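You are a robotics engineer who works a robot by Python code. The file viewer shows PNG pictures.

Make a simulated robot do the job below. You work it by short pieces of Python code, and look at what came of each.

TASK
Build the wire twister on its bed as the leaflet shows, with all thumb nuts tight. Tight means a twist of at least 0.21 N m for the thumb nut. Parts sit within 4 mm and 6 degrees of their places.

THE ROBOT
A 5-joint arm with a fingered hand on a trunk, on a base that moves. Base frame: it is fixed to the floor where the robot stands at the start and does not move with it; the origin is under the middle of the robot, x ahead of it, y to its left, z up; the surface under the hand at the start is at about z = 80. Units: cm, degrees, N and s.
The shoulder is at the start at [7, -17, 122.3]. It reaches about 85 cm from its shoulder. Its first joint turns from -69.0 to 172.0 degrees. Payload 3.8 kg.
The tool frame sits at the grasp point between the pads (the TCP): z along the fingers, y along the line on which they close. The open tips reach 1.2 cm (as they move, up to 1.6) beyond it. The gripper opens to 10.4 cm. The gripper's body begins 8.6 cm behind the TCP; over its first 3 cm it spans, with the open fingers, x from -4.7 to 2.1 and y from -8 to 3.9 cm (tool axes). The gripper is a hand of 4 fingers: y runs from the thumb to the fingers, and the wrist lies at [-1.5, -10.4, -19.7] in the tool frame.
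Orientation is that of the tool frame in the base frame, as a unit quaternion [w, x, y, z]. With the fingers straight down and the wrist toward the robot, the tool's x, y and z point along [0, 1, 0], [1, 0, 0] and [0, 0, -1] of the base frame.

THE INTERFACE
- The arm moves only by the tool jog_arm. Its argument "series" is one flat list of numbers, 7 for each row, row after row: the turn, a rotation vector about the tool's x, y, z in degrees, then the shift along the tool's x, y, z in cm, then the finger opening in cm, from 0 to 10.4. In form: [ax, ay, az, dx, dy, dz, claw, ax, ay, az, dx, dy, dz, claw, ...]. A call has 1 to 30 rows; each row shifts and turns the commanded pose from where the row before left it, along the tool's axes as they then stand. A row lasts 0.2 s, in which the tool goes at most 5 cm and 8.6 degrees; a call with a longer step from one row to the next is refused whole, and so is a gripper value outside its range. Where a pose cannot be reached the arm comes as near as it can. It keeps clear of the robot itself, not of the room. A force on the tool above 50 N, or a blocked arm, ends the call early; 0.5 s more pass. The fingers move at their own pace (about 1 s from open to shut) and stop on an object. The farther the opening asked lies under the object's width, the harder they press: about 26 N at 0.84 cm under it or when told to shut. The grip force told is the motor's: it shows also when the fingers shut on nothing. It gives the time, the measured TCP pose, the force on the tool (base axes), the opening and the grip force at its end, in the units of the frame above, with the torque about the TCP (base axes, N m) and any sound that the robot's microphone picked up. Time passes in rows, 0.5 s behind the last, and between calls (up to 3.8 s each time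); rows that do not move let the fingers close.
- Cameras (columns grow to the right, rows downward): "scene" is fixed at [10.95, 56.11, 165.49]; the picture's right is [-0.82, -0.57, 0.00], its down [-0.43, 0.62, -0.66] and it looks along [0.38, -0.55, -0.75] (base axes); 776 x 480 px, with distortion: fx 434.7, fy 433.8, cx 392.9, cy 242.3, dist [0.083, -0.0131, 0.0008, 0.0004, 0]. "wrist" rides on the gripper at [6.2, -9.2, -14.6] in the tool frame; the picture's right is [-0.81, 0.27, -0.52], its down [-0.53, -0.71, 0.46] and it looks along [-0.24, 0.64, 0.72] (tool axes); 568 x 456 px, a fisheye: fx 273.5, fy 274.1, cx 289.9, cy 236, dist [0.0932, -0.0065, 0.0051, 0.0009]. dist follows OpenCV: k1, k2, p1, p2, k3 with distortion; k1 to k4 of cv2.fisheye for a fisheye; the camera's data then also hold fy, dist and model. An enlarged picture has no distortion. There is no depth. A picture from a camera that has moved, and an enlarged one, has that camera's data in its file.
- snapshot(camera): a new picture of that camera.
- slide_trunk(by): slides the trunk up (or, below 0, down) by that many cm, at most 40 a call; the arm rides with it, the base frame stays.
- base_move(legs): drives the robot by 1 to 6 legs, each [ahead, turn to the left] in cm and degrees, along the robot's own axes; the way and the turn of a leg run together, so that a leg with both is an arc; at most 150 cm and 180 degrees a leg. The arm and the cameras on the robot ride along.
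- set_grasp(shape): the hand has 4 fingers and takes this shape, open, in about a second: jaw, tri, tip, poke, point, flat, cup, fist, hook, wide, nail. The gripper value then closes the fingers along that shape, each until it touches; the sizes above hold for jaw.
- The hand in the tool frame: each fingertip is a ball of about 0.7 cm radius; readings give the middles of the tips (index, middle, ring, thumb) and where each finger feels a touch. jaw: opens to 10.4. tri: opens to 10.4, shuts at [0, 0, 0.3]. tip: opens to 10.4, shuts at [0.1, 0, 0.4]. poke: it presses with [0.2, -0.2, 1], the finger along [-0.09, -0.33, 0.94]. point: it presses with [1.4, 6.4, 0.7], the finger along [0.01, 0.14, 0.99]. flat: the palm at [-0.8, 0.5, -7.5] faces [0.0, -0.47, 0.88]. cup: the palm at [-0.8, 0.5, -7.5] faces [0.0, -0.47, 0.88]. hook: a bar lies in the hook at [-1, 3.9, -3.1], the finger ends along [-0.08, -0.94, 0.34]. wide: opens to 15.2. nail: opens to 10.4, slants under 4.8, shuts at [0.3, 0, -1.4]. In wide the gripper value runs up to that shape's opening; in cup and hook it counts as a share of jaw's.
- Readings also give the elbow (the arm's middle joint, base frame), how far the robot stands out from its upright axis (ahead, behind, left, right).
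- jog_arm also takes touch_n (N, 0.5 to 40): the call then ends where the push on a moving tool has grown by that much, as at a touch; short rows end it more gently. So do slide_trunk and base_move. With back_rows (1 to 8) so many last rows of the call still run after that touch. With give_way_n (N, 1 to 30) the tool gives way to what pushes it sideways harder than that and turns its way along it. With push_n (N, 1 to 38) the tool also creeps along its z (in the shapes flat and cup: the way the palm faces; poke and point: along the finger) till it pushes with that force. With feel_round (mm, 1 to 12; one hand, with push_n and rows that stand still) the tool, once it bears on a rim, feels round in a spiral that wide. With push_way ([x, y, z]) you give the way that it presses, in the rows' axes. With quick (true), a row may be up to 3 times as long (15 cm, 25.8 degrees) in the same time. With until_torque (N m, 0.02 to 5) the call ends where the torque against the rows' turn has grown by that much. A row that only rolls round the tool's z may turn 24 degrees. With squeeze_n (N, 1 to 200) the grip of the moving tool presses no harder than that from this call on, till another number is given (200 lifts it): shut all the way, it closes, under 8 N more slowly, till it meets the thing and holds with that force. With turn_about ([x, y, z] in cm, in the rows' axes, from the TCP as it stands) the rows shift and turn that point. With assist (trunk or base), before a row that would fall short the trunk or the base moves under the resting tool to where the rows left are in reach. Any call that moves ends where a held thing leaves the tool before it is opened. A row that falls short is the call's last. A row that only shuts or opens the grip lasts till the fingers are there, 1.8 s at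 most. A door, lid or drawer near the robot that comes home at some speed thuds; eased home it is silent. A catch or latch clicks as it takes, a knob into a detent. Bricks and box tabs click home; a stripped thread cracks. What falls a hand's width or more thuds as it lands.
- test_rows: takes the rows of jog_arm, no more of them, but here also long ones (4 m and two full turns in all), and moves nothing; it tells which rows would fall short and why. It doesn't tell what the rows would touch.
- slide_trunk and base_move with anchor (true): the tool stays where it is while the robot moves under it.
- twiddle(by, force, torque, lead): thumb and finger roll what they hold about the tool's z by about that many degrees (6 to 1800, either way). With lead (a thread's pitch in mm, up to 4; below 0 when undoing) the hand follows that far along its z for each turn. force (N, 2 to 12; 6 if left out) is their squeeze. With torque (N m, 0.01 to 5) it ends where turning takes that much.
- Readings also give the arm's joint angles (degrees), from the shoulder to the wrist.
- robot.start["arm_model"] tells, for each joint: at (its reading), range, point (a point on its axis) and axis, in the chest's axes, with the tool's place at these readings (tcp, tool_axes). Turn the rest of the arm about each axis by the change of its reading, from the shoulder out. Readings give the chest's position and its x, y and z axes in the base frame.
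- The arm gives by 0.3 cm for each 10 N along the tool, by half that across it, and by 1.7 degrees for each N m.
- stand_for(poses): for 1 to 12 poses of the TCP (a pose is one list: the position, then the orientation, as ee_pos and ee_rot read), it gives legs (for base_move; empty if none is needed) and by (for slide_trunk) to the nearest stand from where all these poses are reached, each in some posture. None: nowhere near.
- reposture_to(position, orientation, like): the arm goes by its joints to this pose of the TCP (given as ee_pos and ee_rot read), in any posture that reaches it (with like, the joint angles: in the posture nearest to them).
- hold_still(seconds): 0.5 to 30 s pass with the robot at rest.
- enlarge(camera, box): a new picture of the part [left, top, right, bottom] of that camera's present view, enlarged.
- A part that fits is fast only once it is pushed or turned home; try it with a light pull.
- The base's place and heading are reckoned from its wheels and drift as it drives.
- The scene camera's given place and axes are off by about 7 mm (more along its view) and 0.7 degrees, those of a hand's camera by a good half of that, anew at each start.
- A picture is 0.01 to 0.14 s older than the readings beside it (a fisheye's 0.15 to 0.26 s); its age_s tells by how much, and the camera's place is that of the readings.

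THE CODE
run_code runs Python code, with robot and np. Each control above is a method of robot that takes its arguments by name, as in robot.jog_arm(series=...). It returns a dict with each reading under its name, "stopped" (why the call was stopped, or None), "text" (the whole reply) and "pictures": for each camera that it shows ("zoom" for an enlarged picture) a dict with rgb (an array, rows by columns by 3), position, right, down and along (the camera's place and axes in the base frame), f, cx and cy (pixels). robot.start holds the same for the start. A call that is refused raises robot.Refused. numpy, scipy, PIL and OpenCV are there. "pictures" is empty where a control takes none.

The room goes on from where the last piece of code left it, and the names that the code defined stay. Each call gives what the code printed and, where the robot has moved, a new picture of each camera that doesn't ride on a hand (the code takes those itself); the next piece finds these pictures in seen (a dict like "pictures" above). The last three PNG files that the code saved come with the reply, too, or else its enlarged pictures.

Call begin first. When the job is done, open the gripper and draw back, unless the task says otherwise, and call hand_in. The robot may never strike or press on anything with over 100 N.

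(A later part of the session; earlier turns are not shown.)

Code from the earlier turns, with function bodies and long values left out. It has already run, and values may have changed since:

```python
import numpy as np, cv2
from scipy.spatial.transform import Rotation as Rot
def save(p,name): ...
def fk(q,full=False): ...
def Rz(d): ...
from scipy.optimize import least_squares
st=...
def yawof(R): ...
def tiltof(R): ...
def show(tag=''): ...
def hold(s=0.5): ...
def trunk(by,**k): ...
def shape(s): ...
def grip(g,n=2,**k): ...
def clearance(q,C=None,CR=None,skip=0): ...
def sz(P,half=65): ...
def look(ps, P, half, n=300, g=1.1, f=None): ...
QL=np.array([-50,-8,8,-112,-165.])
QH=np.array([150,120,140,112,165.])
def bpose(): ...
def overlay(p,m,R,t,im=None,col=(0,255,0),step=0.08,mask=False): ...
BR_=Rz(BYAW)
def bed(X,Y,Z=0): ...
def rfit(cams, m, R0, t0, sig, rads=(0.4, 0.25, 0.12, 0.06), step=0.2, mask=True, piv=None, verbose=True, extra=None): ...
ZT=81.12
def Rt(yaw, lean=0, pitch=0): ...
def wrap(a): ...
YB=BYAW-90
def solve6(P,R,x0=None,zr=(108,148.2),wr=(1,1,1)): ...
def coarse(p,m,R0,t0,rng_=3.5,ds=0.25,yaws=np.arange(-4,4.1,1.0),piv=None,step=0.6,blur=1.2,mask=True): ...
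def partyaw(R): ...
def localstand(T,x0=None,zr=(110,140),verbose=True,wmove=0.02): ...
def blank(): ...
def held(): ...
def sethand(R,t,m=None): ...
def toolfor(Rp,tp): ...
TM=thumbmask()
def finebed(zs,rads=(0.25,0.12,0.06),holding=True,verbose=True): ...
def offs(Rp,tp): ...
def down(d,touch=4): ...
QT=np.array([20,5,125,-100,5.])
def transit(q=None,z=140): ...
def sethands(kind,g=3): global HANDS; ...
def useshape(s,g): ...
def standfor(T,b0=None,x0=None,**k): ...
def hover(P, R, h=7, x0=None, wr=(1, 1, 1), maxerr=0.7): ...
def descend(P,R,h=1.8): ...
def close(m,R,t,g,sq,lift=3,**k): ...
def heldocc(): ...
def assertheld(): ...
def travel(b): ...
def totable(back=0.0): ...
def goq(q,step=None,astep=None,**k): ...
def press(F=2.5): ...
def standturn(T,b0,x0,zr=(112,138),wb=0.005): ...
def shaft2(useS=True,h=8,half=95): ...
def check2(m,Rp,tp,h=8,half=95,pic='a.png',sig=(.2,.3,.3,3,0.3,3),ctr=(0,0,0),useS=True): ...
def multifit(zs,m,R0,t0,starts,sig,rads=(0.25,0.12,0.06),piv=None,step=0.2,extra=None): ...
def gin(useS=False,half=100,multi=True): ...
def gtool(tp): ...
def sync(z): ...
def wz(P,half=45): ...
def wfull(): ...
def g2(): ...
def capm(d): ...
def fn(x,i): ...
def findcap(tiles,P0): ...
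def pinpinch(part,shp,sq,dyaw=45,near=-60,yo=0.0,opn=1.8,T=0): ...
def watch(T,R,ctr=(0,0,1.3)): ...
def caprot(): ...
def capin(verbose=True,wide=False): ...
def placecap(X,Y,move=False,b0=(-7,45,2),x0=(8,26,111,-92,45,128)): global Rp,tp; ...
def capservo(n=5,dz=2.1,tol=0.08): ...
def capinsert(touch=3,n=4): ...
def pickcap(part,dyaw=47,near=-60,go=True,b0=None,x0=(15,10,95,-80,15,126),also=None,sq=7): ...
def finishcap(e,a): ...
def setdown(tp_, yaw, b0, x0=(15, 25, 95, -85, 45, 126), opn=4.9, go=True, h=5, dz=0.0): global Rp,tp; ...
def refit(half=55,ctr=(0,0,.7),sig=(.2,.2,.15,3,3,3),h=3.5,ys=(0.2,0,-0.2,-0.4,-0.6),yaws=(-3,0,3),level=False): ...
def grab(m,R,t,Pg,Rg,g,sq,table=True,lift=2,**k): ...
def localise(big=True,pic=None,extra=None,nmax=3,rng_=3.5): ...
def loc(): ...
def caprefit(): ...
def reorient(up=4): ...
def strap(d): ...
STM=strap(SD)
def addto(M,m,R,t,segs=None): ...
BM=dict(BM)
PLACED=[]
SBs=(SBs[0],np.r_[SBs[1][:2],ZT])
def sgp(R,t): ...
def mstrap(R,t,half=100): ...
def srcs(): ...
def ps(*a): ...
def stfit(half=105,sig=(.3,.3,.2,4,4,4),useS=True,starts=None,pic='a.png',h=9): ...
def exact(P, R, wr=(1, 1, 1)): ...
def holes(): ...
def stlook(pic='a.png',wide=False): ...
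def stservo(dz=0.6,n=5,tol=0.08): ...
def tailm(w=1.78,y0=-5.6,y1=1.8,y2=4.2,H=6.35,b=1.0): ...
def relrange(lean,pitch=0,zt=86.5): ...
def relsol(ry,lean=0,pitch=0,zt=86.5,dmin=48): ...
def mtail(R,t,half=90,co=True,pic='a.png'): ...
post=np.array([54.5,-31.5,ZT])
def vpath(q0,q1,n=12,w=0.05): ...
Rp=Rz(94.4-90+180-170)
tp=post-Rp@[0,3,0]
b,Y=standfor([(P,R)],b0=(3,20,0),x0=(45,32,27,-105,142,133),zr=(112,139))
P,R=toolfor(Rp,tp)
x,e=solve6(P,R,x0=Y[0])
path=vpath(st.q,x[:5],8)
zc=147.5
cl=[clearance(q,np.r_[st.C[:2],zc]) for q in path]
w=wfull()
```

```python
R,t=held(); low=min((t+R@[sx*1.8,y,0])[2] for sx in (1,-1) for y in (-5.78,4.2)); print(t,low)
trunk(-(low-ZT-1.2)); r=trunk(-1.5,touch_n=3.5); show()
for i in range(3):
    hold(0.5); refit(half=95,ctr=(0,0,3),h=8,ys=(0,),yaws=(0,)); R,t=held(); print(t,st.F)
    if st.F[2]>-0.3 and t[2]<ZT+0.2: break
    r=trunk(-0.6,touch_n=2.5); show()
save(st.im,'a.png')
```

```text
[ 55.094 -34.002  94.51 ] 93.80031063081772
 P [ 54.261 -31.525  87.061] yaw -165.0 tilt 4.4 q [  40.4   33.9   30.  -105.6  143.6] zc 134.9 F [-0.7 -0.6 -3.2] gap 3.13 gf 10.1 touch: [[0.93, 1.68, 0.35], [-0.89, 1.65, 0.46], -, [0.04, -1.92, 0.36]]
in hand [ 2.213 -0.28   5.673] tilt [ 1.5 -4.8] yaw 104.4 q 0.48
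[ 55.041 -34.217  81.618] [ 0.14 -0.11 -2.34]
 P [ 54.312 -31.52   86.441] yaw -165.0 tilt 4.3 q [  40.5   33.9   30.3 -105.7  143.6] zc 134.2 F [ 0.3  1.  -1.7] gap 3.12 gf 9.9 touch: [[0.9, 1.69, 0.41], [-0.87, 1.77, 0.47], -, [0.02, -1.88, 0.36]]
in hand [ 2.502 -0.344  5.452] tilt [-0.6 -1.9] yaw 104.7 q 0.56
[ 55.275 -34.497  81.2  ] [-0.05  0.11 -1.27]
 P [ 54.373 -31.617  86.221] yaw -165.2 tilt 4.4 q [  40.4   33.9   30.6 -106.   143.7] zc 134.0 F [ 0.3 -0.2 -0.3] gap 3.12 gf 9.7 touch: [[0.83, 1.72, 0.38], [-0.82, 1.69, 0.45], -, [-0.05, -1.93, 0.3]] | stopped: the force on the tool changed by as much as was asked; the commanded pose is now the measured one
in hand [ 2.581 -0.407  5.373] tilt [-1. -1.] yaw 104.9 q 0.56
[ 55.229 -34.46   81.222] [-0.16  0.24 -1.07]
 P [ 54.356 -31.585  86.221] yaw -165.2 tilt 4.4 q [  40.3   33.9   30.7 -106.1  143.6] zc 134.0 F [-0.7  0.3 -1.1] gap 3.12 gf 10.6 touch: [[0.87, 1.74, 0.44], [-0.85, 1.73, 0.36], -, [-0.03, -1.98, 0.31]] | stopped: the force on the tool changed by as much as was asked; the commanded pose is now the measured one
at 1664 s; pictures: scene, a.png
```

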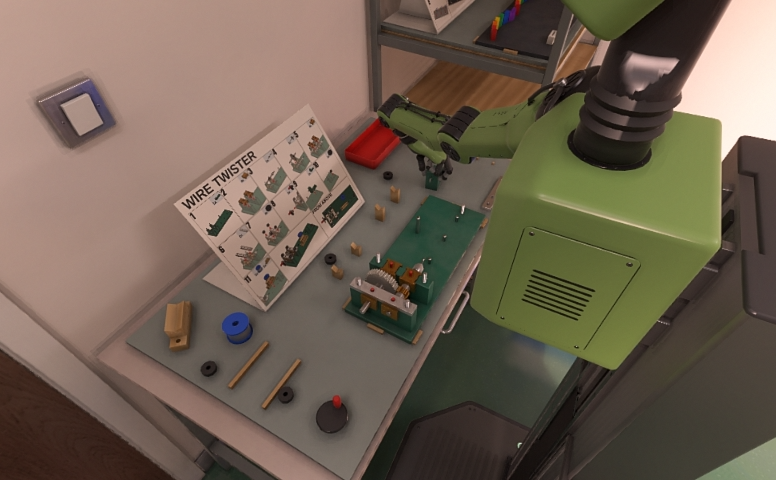

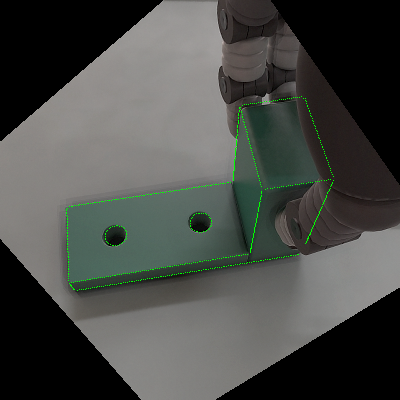

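```python
R,t=held(); grip(5.4,3); st.m=None; trunk(8); hold(); t[2]=ZT
TS=mtail(Rz(partyaw(R)-90),t); trunk(147.5-st.C[2])
for q in vpath(st.q,QT,3): goq(q)
shape('nail'); grip(3.4,2); sethands('tip',3.4)
R,t=SBs; Pg,Rg=sgp(R,t)
b,Y=standfor([(Pg,Rg)],b0=(-12,-22,-3),x0=(15,0,105,-85,-5,125),zr=(112,137))
travel(b); x=hover(Pg,Rg,h=9,x0=Y[0],maxerr=1.2); hold(); show(); SBs=mstrap(*SBs); save(st.im,'b.png')
```

```text
(0.91, 0.0, array([-0. , -0.1])) fit n=353/375 med=0.018 in=0.43 dx [-0.128 -0.044 -0.008 -0.    -0.     0.548]
[ 55.301 -34.522  81.112] 105.3512605484538
stand [-14.1 -25.4  -2.8] gap 3.6 [[7.0, -5.0, 97.0, -68.0, -8.0, 129.0]] err 0.00
legs [[0.0, 56.0], [-48.0, 0.0], [0.0, -66.2]] clear 9
base at [-13.246 -24.804  -3.104] goal [-14.103 -25.41   -2.768]
leaf n 1140 dx [-0.885 -0.269 -0.    -0.022] med 0.26 base [-14.182 -24.9    -3.086]
 P [ 37.615 -39.295  89.681] yaw 4.5 tilt 0.1 q [  9.   -5.1 104.7 -77.1  -8.4] zc 133.6 F [-0.2 -0.   0.2] gap 3.47 gf 0.0 
fit n=242/243 med=0.011 in=0.58 dx [-0.02  -0.011 -0.011 -0.    -0.    -0.161]
(0.96, 0.0, array([-0.1, -0. ])) [ 37.494 -38.887  81.109] 94.29257324442081
at 1697 s; pictures: scene, a.png, b.png
```

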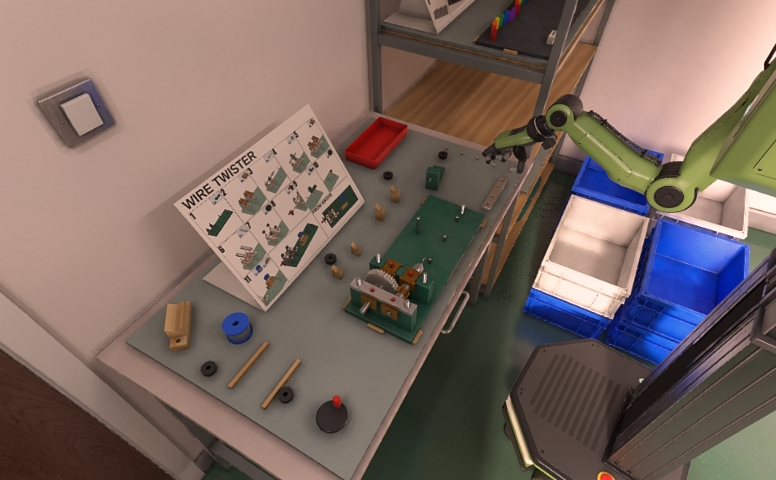

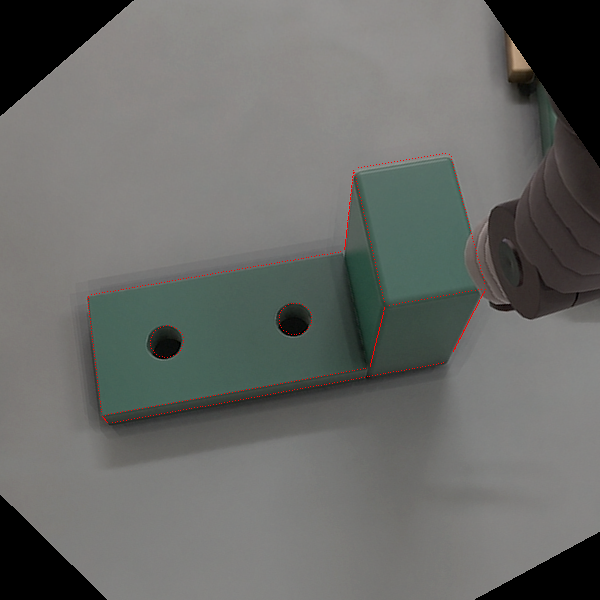

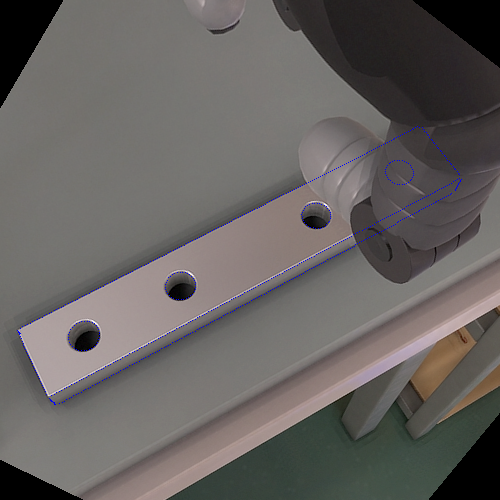

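```python
R,t=SBs; Pg,Rg=sgp(R,t); Pg=Pg+Rg[:,0]*0.25
descend(Pg,Rg); totable(); press(); show()
close(STM,R,t,0.0,8,lift=1.2); hold(3); stfit(); hold(4); stfit(); show()
```

```text
grasp err [ 0.03   0.259 -0.058] [ 0.08  -0.083  0.881]
table touch z 80.64
 P [ 37.642 -38.826  80.621] yaw 5.2 tilt 0.4 q [  8.9  -5.8 104.7 -76.7  -9.3] zc 124.6 F [ 0.2 -0.8  1.8] gap 3.42 gf 0.1 touch: [[0.51, 2.04, -0.56], -, -, -]
closed P [ 37.662 -38.828  80.631] yaw 5.3 tilt 0.4 q [  8.9  -5.8 104.7 -76.7  -9.3] zc 124.6 F [0.  0.1 0.6] gap 1.87 gf 7.9 touch: [[0.06, 1.12, -1.02], -, -, [0.15, -1.27, -1.22]]
F [ 0.23 -0.02 -1.06] tips [[0.3, 1.6, -1.34], [-0.86, -0.23, -5.82], [-2.45, -0.37, -6.58], [0.23, -1.77, -1.47]]
in hand [ 0.028 -0.223 -0.37 ] tilt [-0.6  1.7] yaw 94.4 q 169 0.72
in hand [ 0.031 -0.216 -0.361] tilt [-0.7  1.8] yaw 94.3 q 172 0.74
 P [ 37.66  -38.697  81.71 ] yaw 5.2 tilt 0.3 q [  8.9  -5.7 104.5 -76.5  -9.3] zc 125.8 F [-0.1 -0.  -0.8] gap 1.83 gf 7.7 touch: [[0.09, 1.14, -1.07], -, -, [0.13, -1.24, -1.28]]
at 1713 s; pictures: scene, a.png
```

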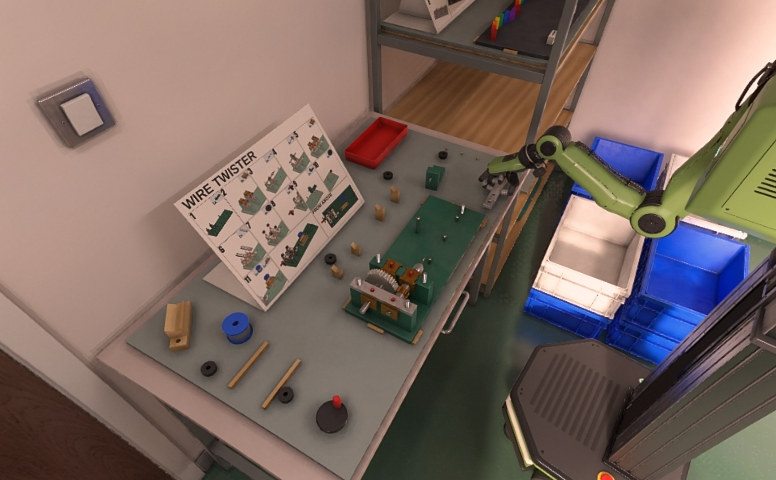

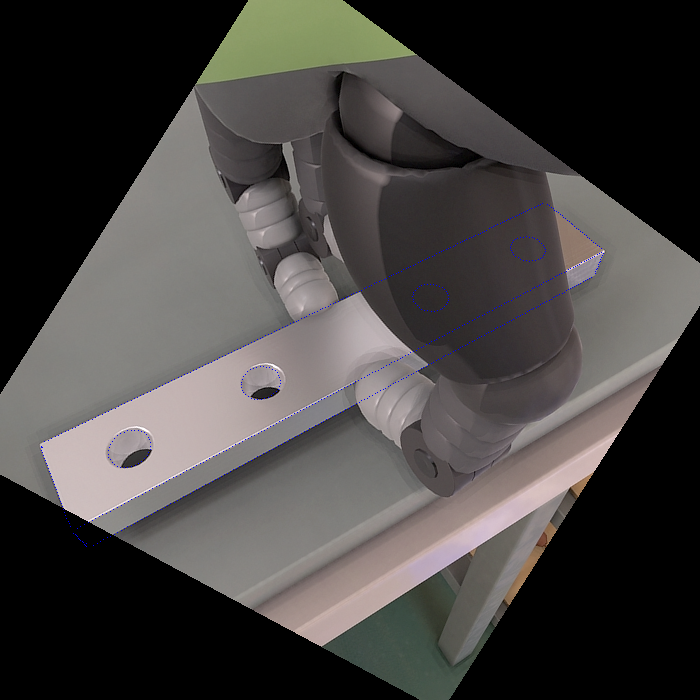

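```python
trunk(10); assertheld()
Rp=BR_@Rz(-90); Rp=min([Rp,Rp@Rz(180)],key=lambda Rp:abs(wrap(yawof(Rp@st.Rh.T)-YB))); tp=bed(0,11,92.25); P,R_=toolfor(Rp,tp)
b,Y=standfor([(P,R_)],b0=(-6,60,-2),x0=(22,36,79,-89,70,132),zr=(112,137))
travel(b); stfit(); P,R_=toolfor(Rp,tp)
x=hover(P,R_,h=6,x0=Y[0]); hold(); assertheld(); localise(big=False,extra=heldocc()); stfit(); show(); print(offs(Rp,tp))
exact(*toolfor(Rp,tp+[0,0,2])); hold(); e,a=stservo(0.7,n=6)
```

```text
stand [-6.9 59.7 -3.3] gap 5.5 [[22.0, 37.0, 80.0, -91.0, 71.0, 131.0]] err 0.00
legs [[0.0, 88.2], [85.3, 0.0], [0.0, -88.3]] clear 9
base at [-6.495 60.579 -3.293] goal [-6.899 59.723 -3.254]
coarse (0.53, 0.0, array([-1.75, -1.75])) loc q 2547 0.33 base [-5.124 62.246 -3.143] Dz 0.06
in hand [ 0.082 -0.199 -0.327] tilt [-8.7  3.4] yaw 79.9 q 164 0.72
coarse (0.7, 0.0, array([-0.15,  0.3 ])) loc q 1718 0.30 base [-4.943 61.957 -3.3  ] Dz 0.01
in hand [-0.034 -0.148 -0.326] tilt [ 0.9 -0.8] yaw 5.7 q 168 0.79
 P [41.494  4.407 97.844] yaw -84.1 tilt 1.5 q [ 19.6  35.9  66.7 -76.5  71.9] zc 144.9 F [-0.1  0.1 -0.6] gap 1.76 gf 8.1 touch: [[0.11, 1.18, -1.14], -, -, [0.19, -1.18, -1.21]]
(array([-0.058, -0.52 ,  5.922]), array([0.836, 0.81 , 1.318]))
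off [-0.06  0.07  2.09] ang [-0.2 -0.7 -1.6] holes [[-0.06, -0.09, 2.16], [-0.05, 0.24, 2.02]] bed 729 0.33 part 0.71 F [-0.3 -0.1 -1.1]
off [-0.01  0.12  0.78] ang [ 2.1 -0.3 -0.1] holes [[-0.01, 0.11, 0.81], [-0.01, 0.13, 0.75]] bed 580 0.35 part 0.74 F [ 0.2  0.2 -1. ]
off [ 0.05 -0.05  0.62] ang [-2.2  0.1 -1.3] holes [[0.04, -0.18, 0.62], [0.05, 0.07, 0.63]] bed 588 0.30 part 0.69 F [ 0.2  0.2 -0.8]
off [0.08 0.13 0.5 ] ang [ 1.7 -0.8  0.3] holes [[0.07, 0.16, 0.58], [0.08, 0.1, 0.42]] bed 557 0.43 part 0.75 F [-0.1  0.1 -0.8]
off [-0.11  0.1   0.85] ang [-1.4  0.8  1.7] holes [[-0.11, 0.27, 0.77], [-0.11, -0.07, 0.93]] bed 606 0.38 part 0.68 F [-0.2  0.  -0.7]
off [-0.06 -0.09  0.62] ang [ 1.8 -0.2  0.1] holes [[-0.06, -0.08, 0.65], [-0.06, -0.09, 0.6]] bed 592 0.32 part 0.78 F [ 0.2  0.1 -0.9]
at 1763 s; pictures: scene, a.png
```

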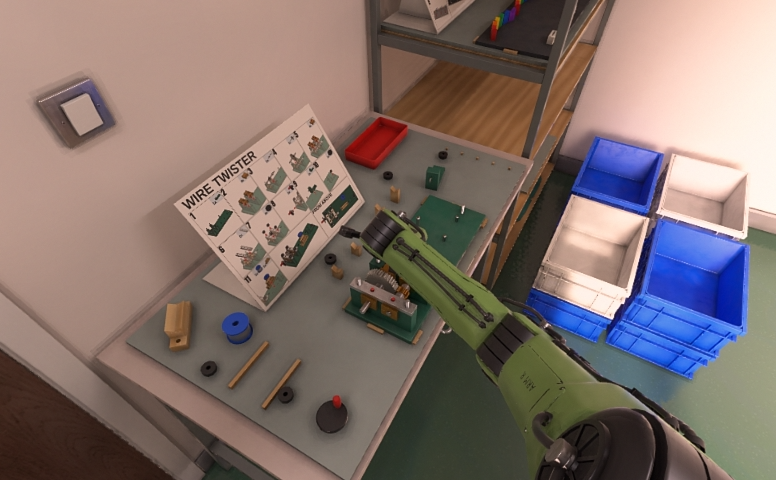

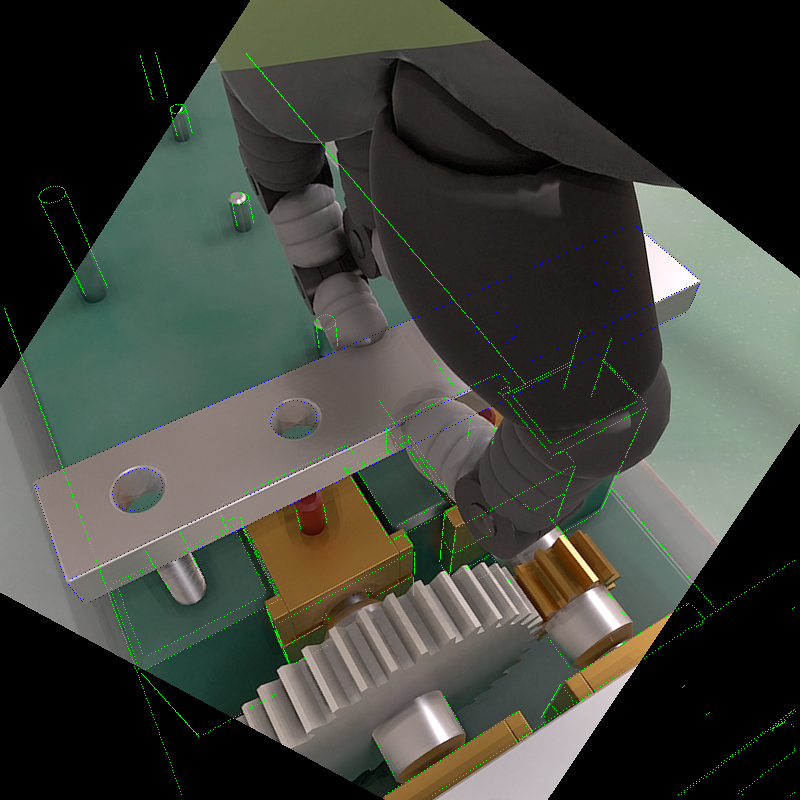

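```python
down(e[2]+0.75,touch=2); hold(); show(); e,a=stlook(wide=True)
```

```text
down: off [ 0.03  0.02 -0.77] F [-0.2  0.2  0.4] T [-0.02  0.02 -0.03] 
 P [41.465  4.889 91.078] yaw -83.9 tilt 1.0 q [ 18.8  36.8  71.2 -80.1  72.2] zc 136.4 F [ 0.4 -0.2 -0.4] gap 1.76 gf 8.4 touch: [[0.12, 1.18, -1.07], -, -, [0.07, -1.14, -1.19]]
off [ 0.03 -0.11 -0.78] ang [ 2.2 -0.2  0.2] holes [[0.03, -0.09, -0.76], [0.03, -0.14, -0.8]] bed 302 0.25 part 0.78 F [ 0.4 -0.2 -0.4]
at 1765 s; pictures: scene, a.png
```

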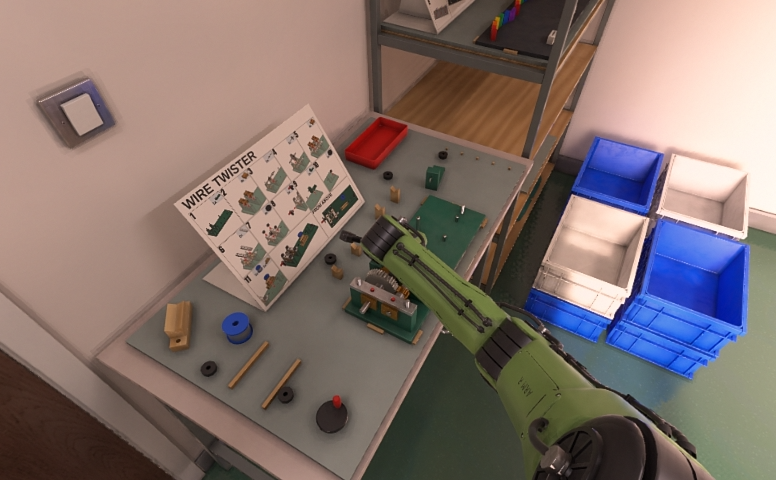

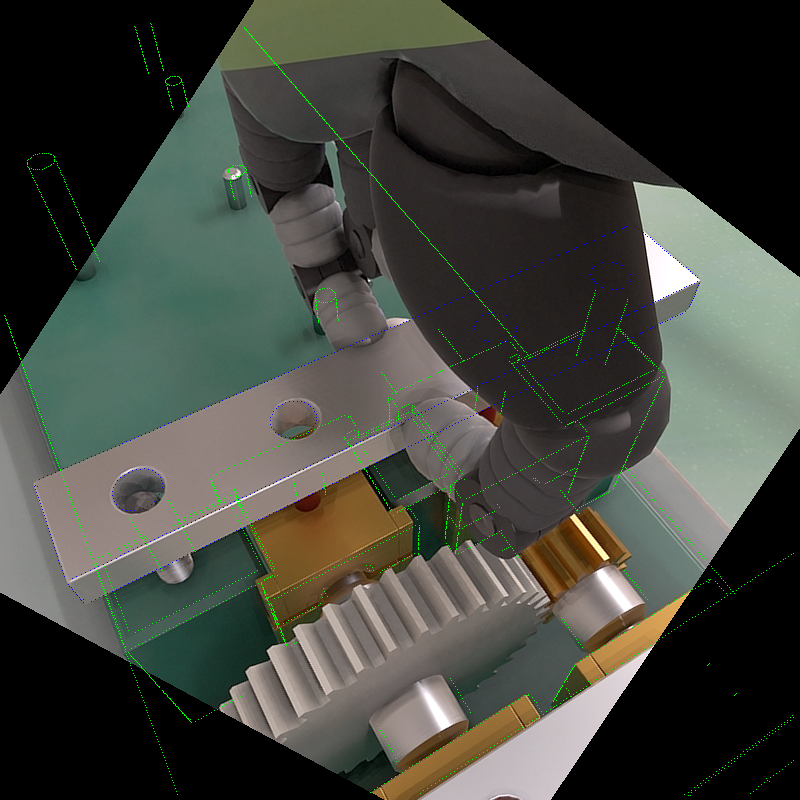

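```python
down(0.9,touch=2); hold(); show(); e,a=stlook(wide=False)
```

```text
down: off [-0.    0.02 -1.64] F [ 2.  -0.4  0. ] T [0.   0.03 0.03] 
 P [41.449  4.851 90.205] yaw -83.9 tilt 0.9 q [ 18.8  36.8  71.1 -80.   72.2] zc 135.5 F [ 1.2 -0.  -0.8] gap 1.76 gf 8.0 touch: [[0.18, 1.18, -1.07], -, -, [0.13, -1.19, -1.18]]
off [-0.07 -0.07 -1.62] ang [ 2.  -0.9 -0.1] holes [[-0.07, -0.09, -1.53], [-0.07, -0.06, -1.71]] bed 380 0.37 part 0.73 F [ 1.2 -0.  -0.8]
at 1766 s; pictures: scene, a.png
```

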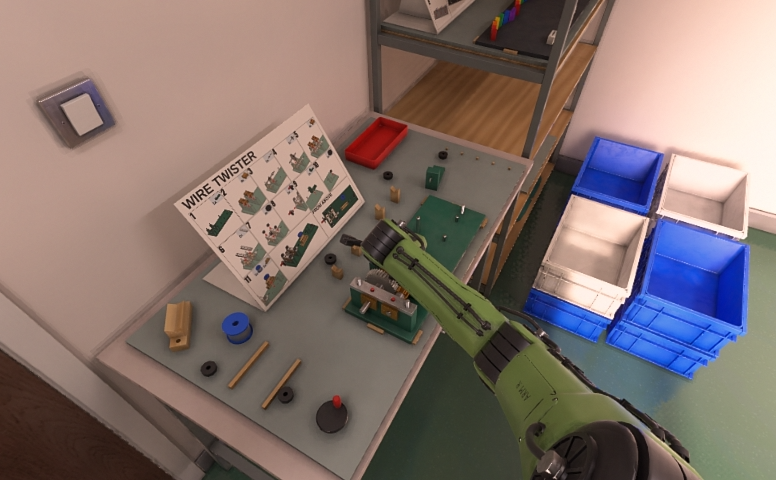

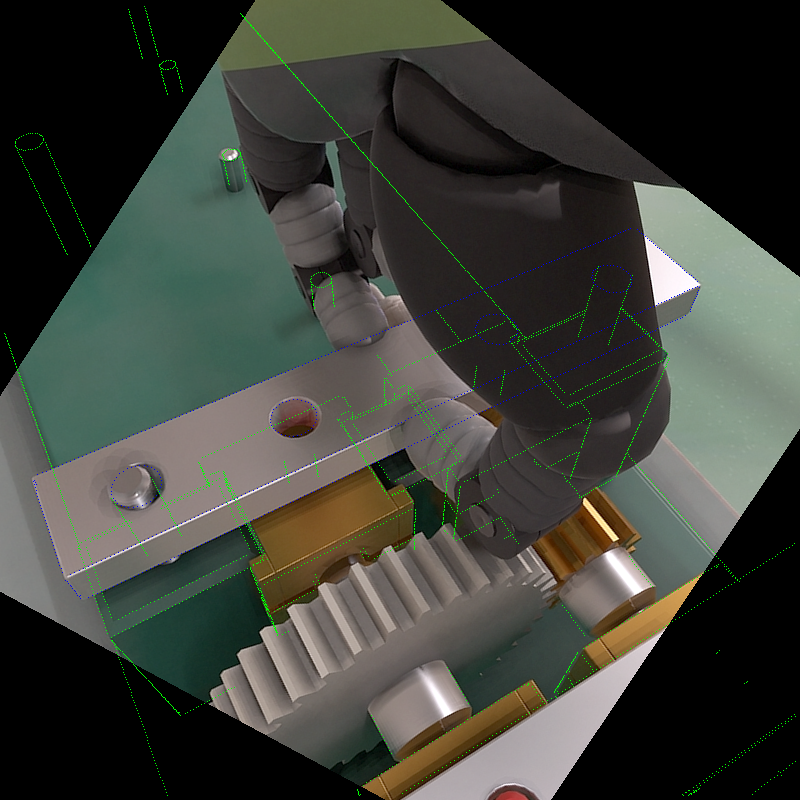

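```python
down(0.3,touch=2); grip(2.8,3); show(); st.m=None; r=trunk(3,touch_n=4); show(); trunk(4); hold()
tp=bed(0,11,89.23)
z=wz(tp,120); PLACED.append((STM,Rp,tp)); z=finebed([z],holding=False)[0]; PLACED.pop()
R,t=rfit([z],STM,Rp,tp,(.1,.1,.4,3,3,1),rads=(0.3,0.15,0.06),step=0.15); print((t-tp)@BR_,np.degrees(Rot.from_matrix(R@Rp.T).as_rotvec()))
c=look(z,tp,9,800); save(overlay(c,STM,Rp,tp,col=(0,0,255)),'a.png')
transit(); hold(); s=sz(bed(0,15,88),55); save(look(s,bed(0,15,88),10,900)['rgb'],'b.png')
```

```text
down: off [ 0.03  0.01 -2.01] F [ 1.  -0.3 -0.6] T [-0.02  0.04  0.02] 
 P [41.435  4.849 89.89 ] yaw -83.8 tilt 1.1 q [ 18.8  36.8  71.1 -80.   72.2] zc 135.1 F [ 0.2  0.1 -0.2] gap 2.77 gf 0.1 
 P [41.33   4.698 92.8  ] yaw -84.0 tilt 1.0 q [ 18.8  36.9  71.8 -80.8  72.2] zc 137.7 F [-0.7  0.   0. ] gap 2.77 gf 0.0 
fit n=1378/1633 med=0.023 in=0.25 dx [ 0.074 -0.036  0.009  0.     0.001  0.517]
fit n=220/225 med=0.005 in=0.76 dx [ 0.029 -0.18  -0.081 -1.315  0.119 -0.358]
[ 0.015 -0.182 -0.081] [-1.315  0.119 -0.358]
at 1778 s; pictures: scene, a.png, b.png
```

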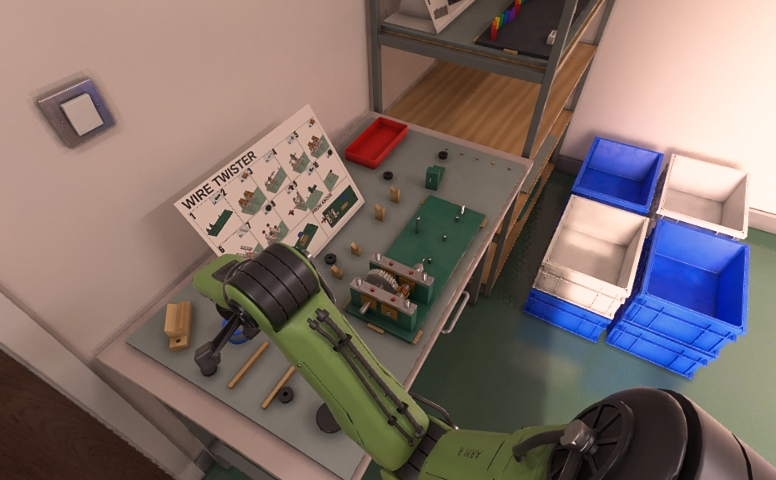

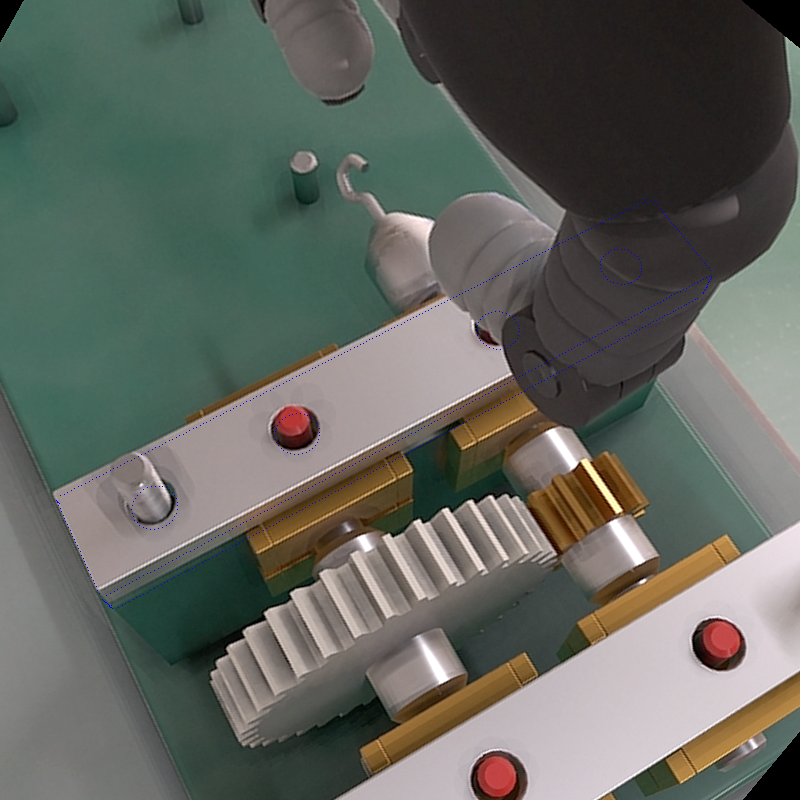

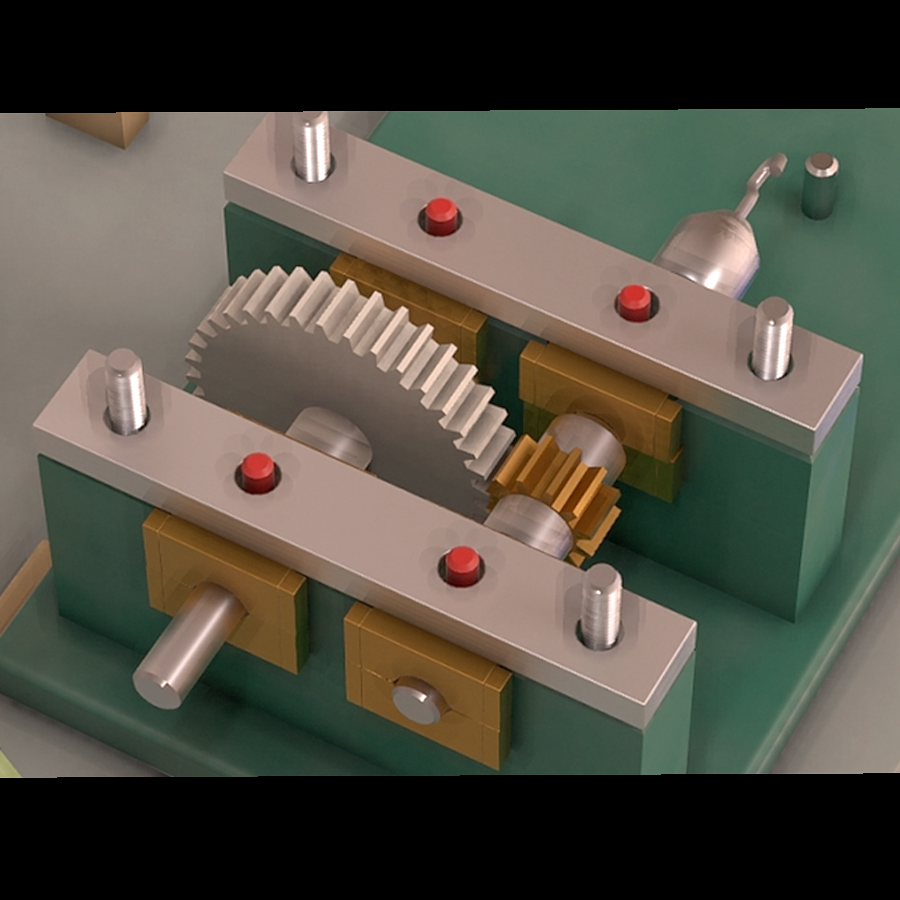

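```python
addto(BM,STM,Rp,bed(0,11,89.23))
BM['circs']=BM.get('circs',[])+[((X,Y,92.25),(0,0,1),0.3) for X in (5.8,-5.8) for Y in (11,19)]
print(BM['circs'])
ims=[]
for n in [(46.4,38),(61,6),(67.5,-28),(58.5,-46)]:
    s=sz(np.r_[n,82],18); ims.append(look(s,np.r_[n,81.9],2.6,400,g=1.8)['rgb'])
for n in [(46.4,38),(62.9,42.3)]:
    z=wz(np.r_[n,82],30); ims.append(look(z,np.r_[n,81.9],2.6,400,g=1.8)['rgb'])
save(np.vstack([np.hstack(ims[:3]),np.hstack(ims[3:])]),'a.png')
```

```text
[((-2.499212622435202, 0.8130110510477261, 84.40851750779669), (0, 0, 1), 0.3844153049672741), ((-2.499212622435202, -7.763142055373277, 84.40851750779669), (0, 0, 1), 0.3844153049672741), ((-2.499212622435202, -15.753707150292156, 84.40851750779669), (0, 0, 1), 0.3844153049672741), ((4.7870556415479255, -6.96390060980912, 88.0937239680459), (0, 0, 1), 0.48541812755092234), ((5.8, 11, 92.25), (0, 0, 1), 0.3), ((5.8, 19, 92.25), (0, 0, 1), 0.3), ((-5.8, 11, 92.25), (0, 0, 1), 0.3), ((-5.8, 19, 92.25), (0, 0, 1), 0.3)]
at 1778 s; pictures: a.png
```

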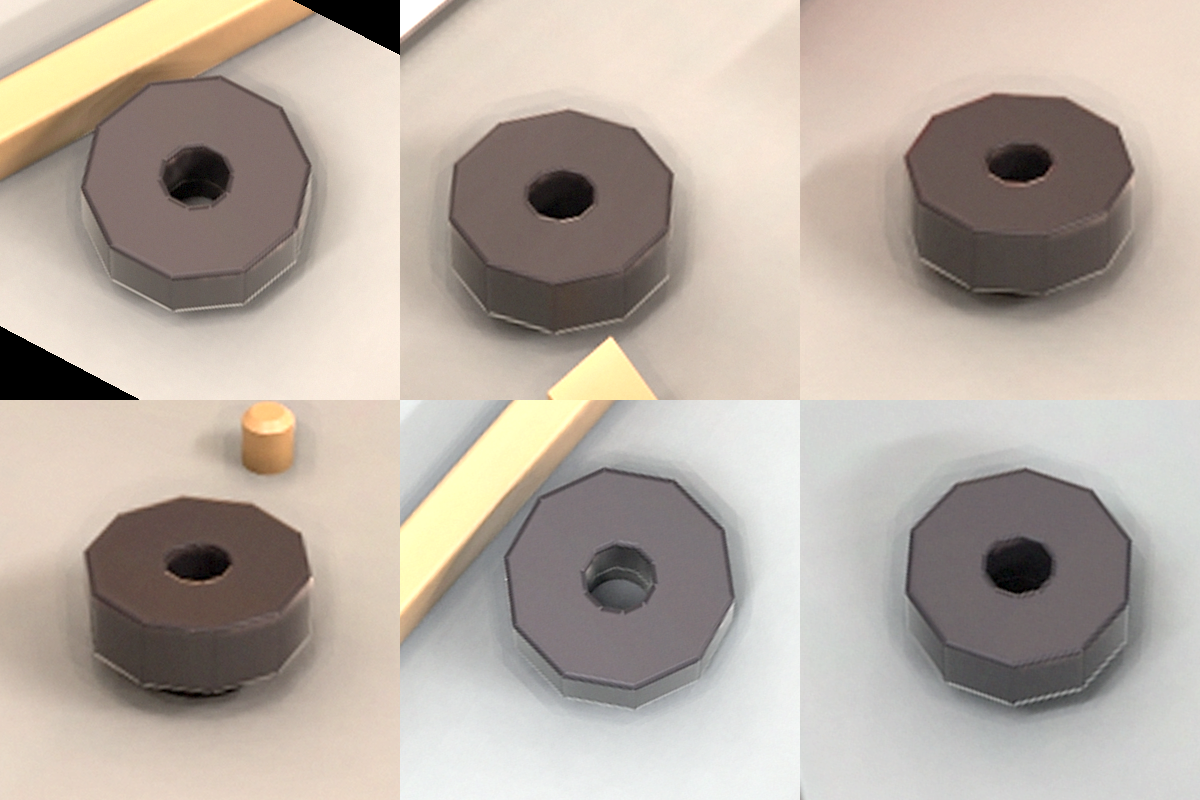

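```python
open('lib39.py','w').write('''
def nutm(r=1.5,z0=0.6,z1=1.6,rh=0.45):
    V=[(r*np.cos(a),r*np.sin(a)) for a in np.radians(np.arange(11)*36)]
    segs=[((*V[i],z),(*V[i+1],z)) for i in range(10) for z in (z0,z1)]
    return dict(segs=segs,circs=[((0,0,z1),(0,0,1),rh)],boxes=[((-1.2,-.87,z0),(1.2,.87,z1)),((-.46,-1.41,z0),(.46,1.41,z1)),((-.84,-1.14,z0),(.84,1.14,z1)),((-1.34,-.44,z0),(1.34,.44,z1))])
NM=nutm()
def mnut(xy,z0=ZT,half=45,pic='a.png',rng_=1.2,sigz=0.02,extra=None):
    t=np.r_[xy[:2],z0]; z=wz(t+[0,0,1.2],half)
    R,t,info=coarse(z,NM,np.eye(3),t,rng_=rng_,ds=0.08,yaws=np.arange(-18,18,3),step=0.15,blur=2)
    R,t=rfit([z],NM,R,t,(1,1,sigz,0.001,0.001,10),rads=(0.15,0.1,0.06),step=0.1,verbose=False); print('nut',info,t,'yaw %.1f'%(partyaw(R)-90),'q %d %.2f'%(st.fitq[0],st.fitq[3]))
    st.im=overlay(look(z,t+[0,0,1.2],3.2,450,g=1.6),NM,R,t,col=(255,0,0)); st.z=z
    if pic: save(st.im,pic)
    return R,t
def flatyaw(R,near):
    # tool yaw that closes on two flats of the decagon
    y=partyaw(R); return near+((y-near+18)%36-18)
''')
exec(open('lib39.py').read())
useshape('tip',4.4); print(st.tips)
Pg=np.array([46.4,38,ZT+1.5]); Rg=Rt(-80)
print(solve6(Pg,Rg,x0=(15,36,89,-94,76,125)))
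ta,Y,ee=localstand([(Pg,Rg)],x0=(15,36,89,-94,76,125))
b,Y=standfor([(Pg,Rg),(bed(5.8,19,93),Rt(-45))],b0=(-6,70,0),x0=(15,36,89,-94,76,125))
```

```text
[[-0.03  2.94  0.47]
 [-0.88 -0.25 -4.71]
 [-2.47 -0.72 -5.51]
 [-0.03 -2.99  0.3 ]]
(array([  20.989,   12.231,  105.544, -112.   ,   70.394,  119.702]), array([-0.819, -2.888,  0.   , 22.584, -5.109,  6.464]))
turn 27.9 ahead 7.7 gap -0.0 [[-16.0, 36.0, 110.0, -105.0, 111.0, 132.0]] err [0.019]
stand [-27.1  41.8  46.2] gap 23.2 [[29.0, 39.0, 64.0, -107.0, 103.0, 123.0], [23.0, 44.0, 20.0, -40.0, 75.0, 146.0]] err 8.85
at 1781 s; pictures: scene
```

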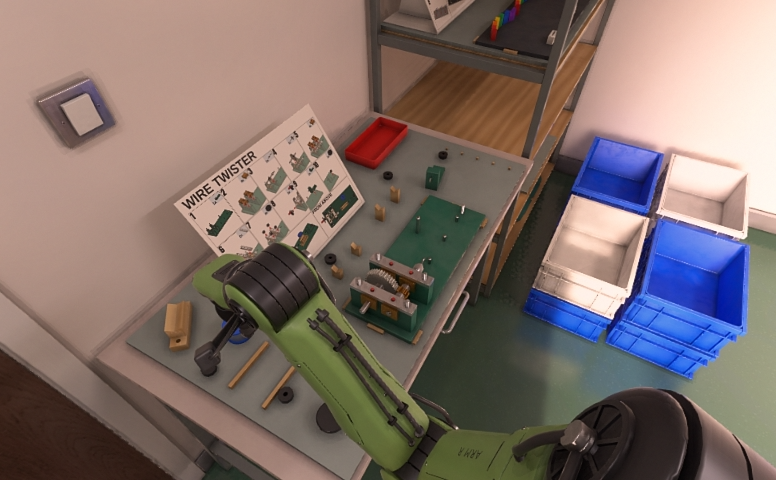

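```python
T=[(np.array([46.4,38,82.6]),Rt(-78)),(np.array([62.9,42.3,82.6]),Rt(-40)),(bed(5.8,19,93),Rt(-55)),(bed(-5.8,19,93),Rt(-60)),(bed(5.8,11,93),Rt(-60)),(bed(-5.8,11,93),Rt(-65))]
sp,Y=standturn(T,(-6,62,0),(15,30,89,-90,60,128)); print(bpose())
print([l for l in st.r['text'].split('\n') if 'joints allow' in l])
```

```text
spot [-16.72   64.046] [[14.0, 38.0, 80.0, -101.0, 95.0, 127.0, 29.0], [39.0, 38.0, 42.0, -64.0, 53.0, 125.0, 33.0], [42.0, 31.0, 58.0, -75.0, 40.0, 128.0, 1.0], [28.0, 28.0, 82.0, -85.0, 44.0, 130.0, -8.0], [55.0, 38.0, 34.0, -64.0, 37.0, 126.0, 3.0], [39.0, 30.0, 64.0, -78.0, 41.0, 129.0, -10.0]] err [0.002 0.001 0.    0.001 0.001 0.001]
[-5.012 62.171 -3.366]
["joints allow a turn about the tool's z of: [0.0, 0.0]"]
at 1781 s; pictures: none, as the robot has not moved
```

```python
travel(np.r_[sp,Y[0][6]]); Pg=np.array([46.4,38,ZT+1.5]); Rg=Rt(-78)
x=hover(Pg,Rg,h=7,x0=Y[0][:6]); hold(); show(); N1=mnut((46.4,38))
w=wfull(); save(cv2.resize(np.array(w['rgb'],np.uint8),None,fx=1.5,fy=1.5),'b.png')
```

```text
legs [[0.0, -6.1], [-11.7, 0.0], [0.0, 38.1]] clear 25
base at [-16.384  64.014  28.67 ] goal [-16.72   64.046  28.681]
leaf n 594 dx [-0.866 -0.092  0.     0.001] med 0.30 base [-17.264  63.882  28.72 ]
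 P [46.577 37.9   89.851] yaw -77.8 tilt 0.3 q [  15.3   38.7   80.7 -102.6   93.7] zc 132.7 F [-0.2  0.1 -0.1] gap 4.38 gf 0.0 
nut (0.87, 0.0, array([-0.4 ,  0.32])) [45.968 38.369 81.12 ] yaw -2.5 q 111 0.50
at 1796 s; pictures: scene, a.png, b.png
```

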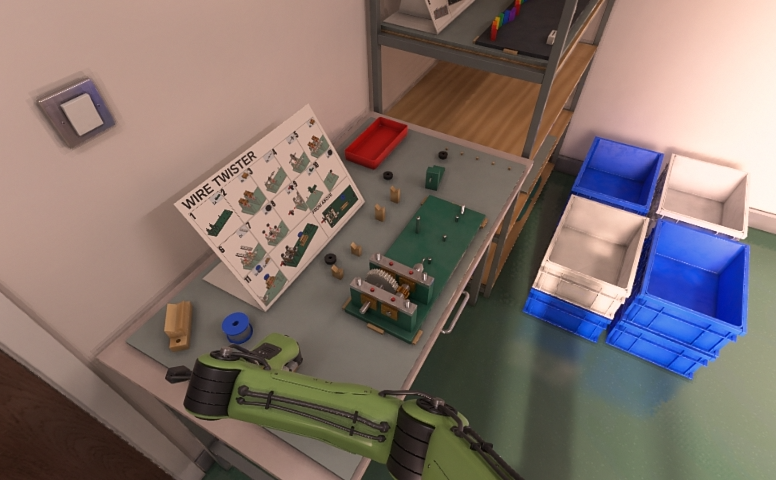

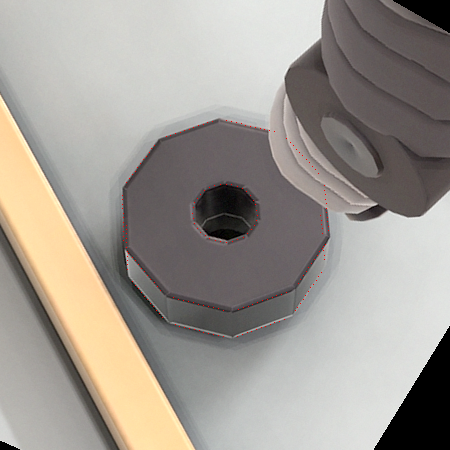

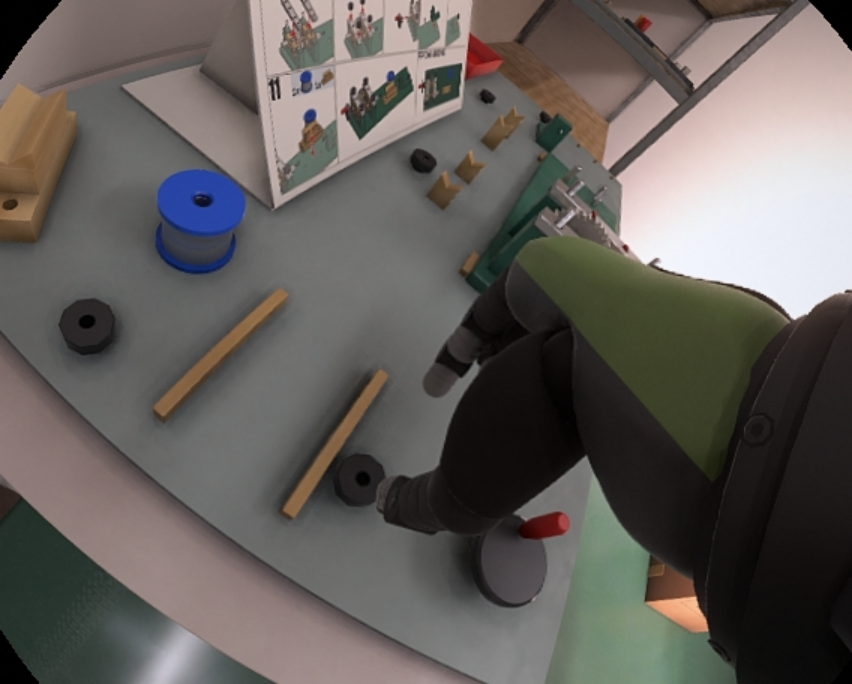

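```python
R,t=N1; Rg=Rt(flatyaw(R,-85)); Pg=t+[0,0,1.5]; print(yawof(Rg),solve6(Pg,Rg))
x=hover(Pg,Rg,h=6,x0=np.r_[st.q,st.C[2]-7]); hold(); show(); N1=mnut(t); R,t=N1; Pg=t+[0,0,1.5]
descend(Pg,Rg); show(); close(NM,R,t,0.0,7,lift=1.5); hold(2)
def nutin(pic='a.png',half=45,sig=(.2,.2,.15,4,4,6),z=None,verbose=True):
    R,t=held(); c=t+R@[0,0,1.1]; z=wz(c,half) if z is None else z; R,t=held(); c=t+R@[0,0,1.1]
    R,t=multifit([dict(z,hm=TM)],NM,R,t,[np.r_[st.R[:,1]*y,0,0,b] for y in (0.15,0,-0.15,-0.3) for b in (-10,0,10)],sig,rads=(0.15,0.1,0.06),piv=c,step=0.1); sethand(R,t,NM)
    c=t+R@[0,0,1.1]; st.im=overlay(look(z,c,3.5,500,g=1.6),NM,R,t,col=(255,0,0))
    if pic: save(st.im,pic)
    if verbose: print('nut in hand',(st.R.T@(c-st.P)).round(2),'axis in tool',np.degrees(np.arcsin(st.Rh[:2,2])).round(1),'q %d %.2f'%(st.fitq[0],st.fitq[3]),'tips',st.tips[[0,3]].tolist())
nutin(); show()
```

```text
-92.51050101226443 (array([  20.831,   37.827,   77.348, -112.   ,  102.904,  123.64 ]), array([-0.069, -0.117,  0.   ,  1.048, -0.279,  0.16 ]))
turn 1.7 ahead 1.2 gap 16.0 [[16.0, 37.0, 71.0, -104.0, 107.0, 129.0]] err [0.001]
 P [45.928 38.438 88.711] yaw -92.5 tilt 0.1 q [  16.2   36.9   71.7 -104.1  107.1] zc 135.4 F [-0.2  0.3  0.3] gap 4.38 gf 0.1 
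nut (0.82, 0.0, array([0.16, 0.08])) [46.099 38.446 81.121] yaw -2.1 q 110 0.63
grasp err [-0.032 -0.031 -0.13 ] [ 0.107 -0.123 -0.398]
 P [46.067 38.414 82.491] yaw -92.9 tilt 0.2 q [  16.6   36.8   71.3 -104.2  107.3] zc 129.3 F [ 0.1 -0.2  0.6] gap 4.38 gf 0.0 
closed P [46.026 38.408 82.451] yaw -92.9 tilt 0.2 q [  16.6   36.8   71.2 -104.1  107.3] zc 129.3 F [ 0.3 -0.1  0.1] gap 2.32 gf 6.7 touch: [[0.06, 1.47, 0.45], -, -, [-0.11, -1.54, 0.3]]
F [-0.33 -0.21  0.18] tips [[0.0, 1.77, 0.41], [-0.75, -0.14, -5.9], [-2.42, -0.46, -6.61], [0.0, -1.95, 0.26]]
nut in hand [-0.   -0.2   0.31] axis in tool [ 2.9 -1.3] q 115 0.71 tips [[0.0, 1.77, 0.41], [0.0, -1.95, 0.26]]
 P [46.057 38.516 84.052] yaw -92.7 tilt 0.1 q [  16.7   36.8   71.2 -104.2  107.3] zc 130.7 F [-0.1 -0.1 -0.1] gap 2.33 gf 6.8 touch: [[0.1, 1.4, 0.37], -, -, [-0.09, -1.47, 0.34]]
at 1810 s; pictures: scene, a.png
```

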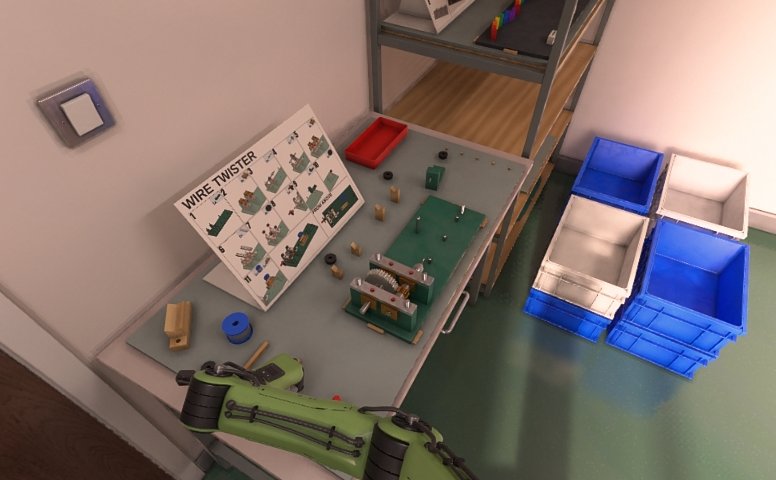

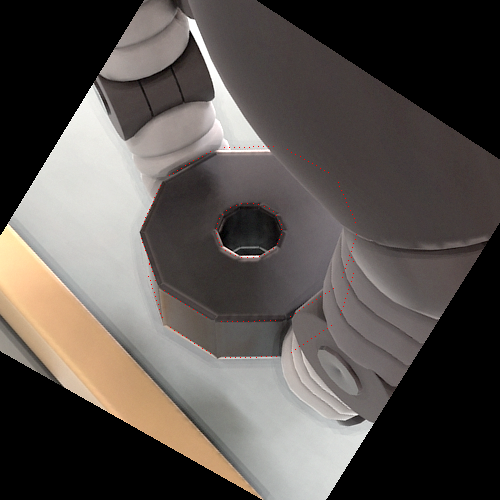

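```python
def nvec(q):
    p,R,pts,axs=fk(q,True); J=np.array([np.r_[np.cross(a,p-o)*np.pi/180,a] for o,a in zip(pts,axs)]).T
    n=np.linalg.svd(J.T)[2][-1]; return n/np.linalg.norm(n[3:])
for yw in (-20,-35,-50,-65,-80,-95):
    sp_,Y_=None,None
    P=bed(5.8,19,93); b0=bpose()
    def f(y):
        p,Rr=fk(y[:5]); Rb=Rz(y[6]); return np.r_[Rb@p+[b0[0],b0[1],y[5]]-P,np.degrees(Rot.from_matrix(Rb@Rr@Rt(yw).T).as_rotvec()),(y[5]-130)*0.01,(y[3]+80)*0.003]
    s=least_squares(f,[25,30,80,-80,50,130,0],bounds=(np.r_[QL+3,112,-90],np.r_[QH-3,138,90])); print(yw,s.x.round(0),round(np.linalg.norm(s.fun[:6]),2),nvec(s.x[:5]).round(2))
```

```text
-20 [ 75.  -5.  23. -60.  -6. 118. -31.] 3.57 [ 0.46 -0.53 -0.    0.79  0.2   0.58]
-35 [ 58.  11.  39. -61.  10. 127. -17.] 0.0 [-0.46 -0.61  0.06  0.8  -0.2   0.56]
-50 [ 45.  27.  55. -71.  33. 129.  -3.] 0.0 [ 0.83  0.46 -0.17 -0.78  0.35 -0.52]
-65 [ 38.  37.  57. -77.  53. 130.   6.] 0.0 [ 1.15  0.2  -0.25 -0.73  0.51 -0.45]
-80 [ 35.  43.  54. -83.  69. 130.  13.] 0.0 [-1.43  0.18  0.31  0.59 -0.7   0.4 ]
-95 [ 36.  48.  45. -87.  83. 131.  19.] 0.0 [-1.66  0.73  0.36  0.31 -0.87  0.37]
at 1810 s; pictures: none, as the robot has not moved
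```

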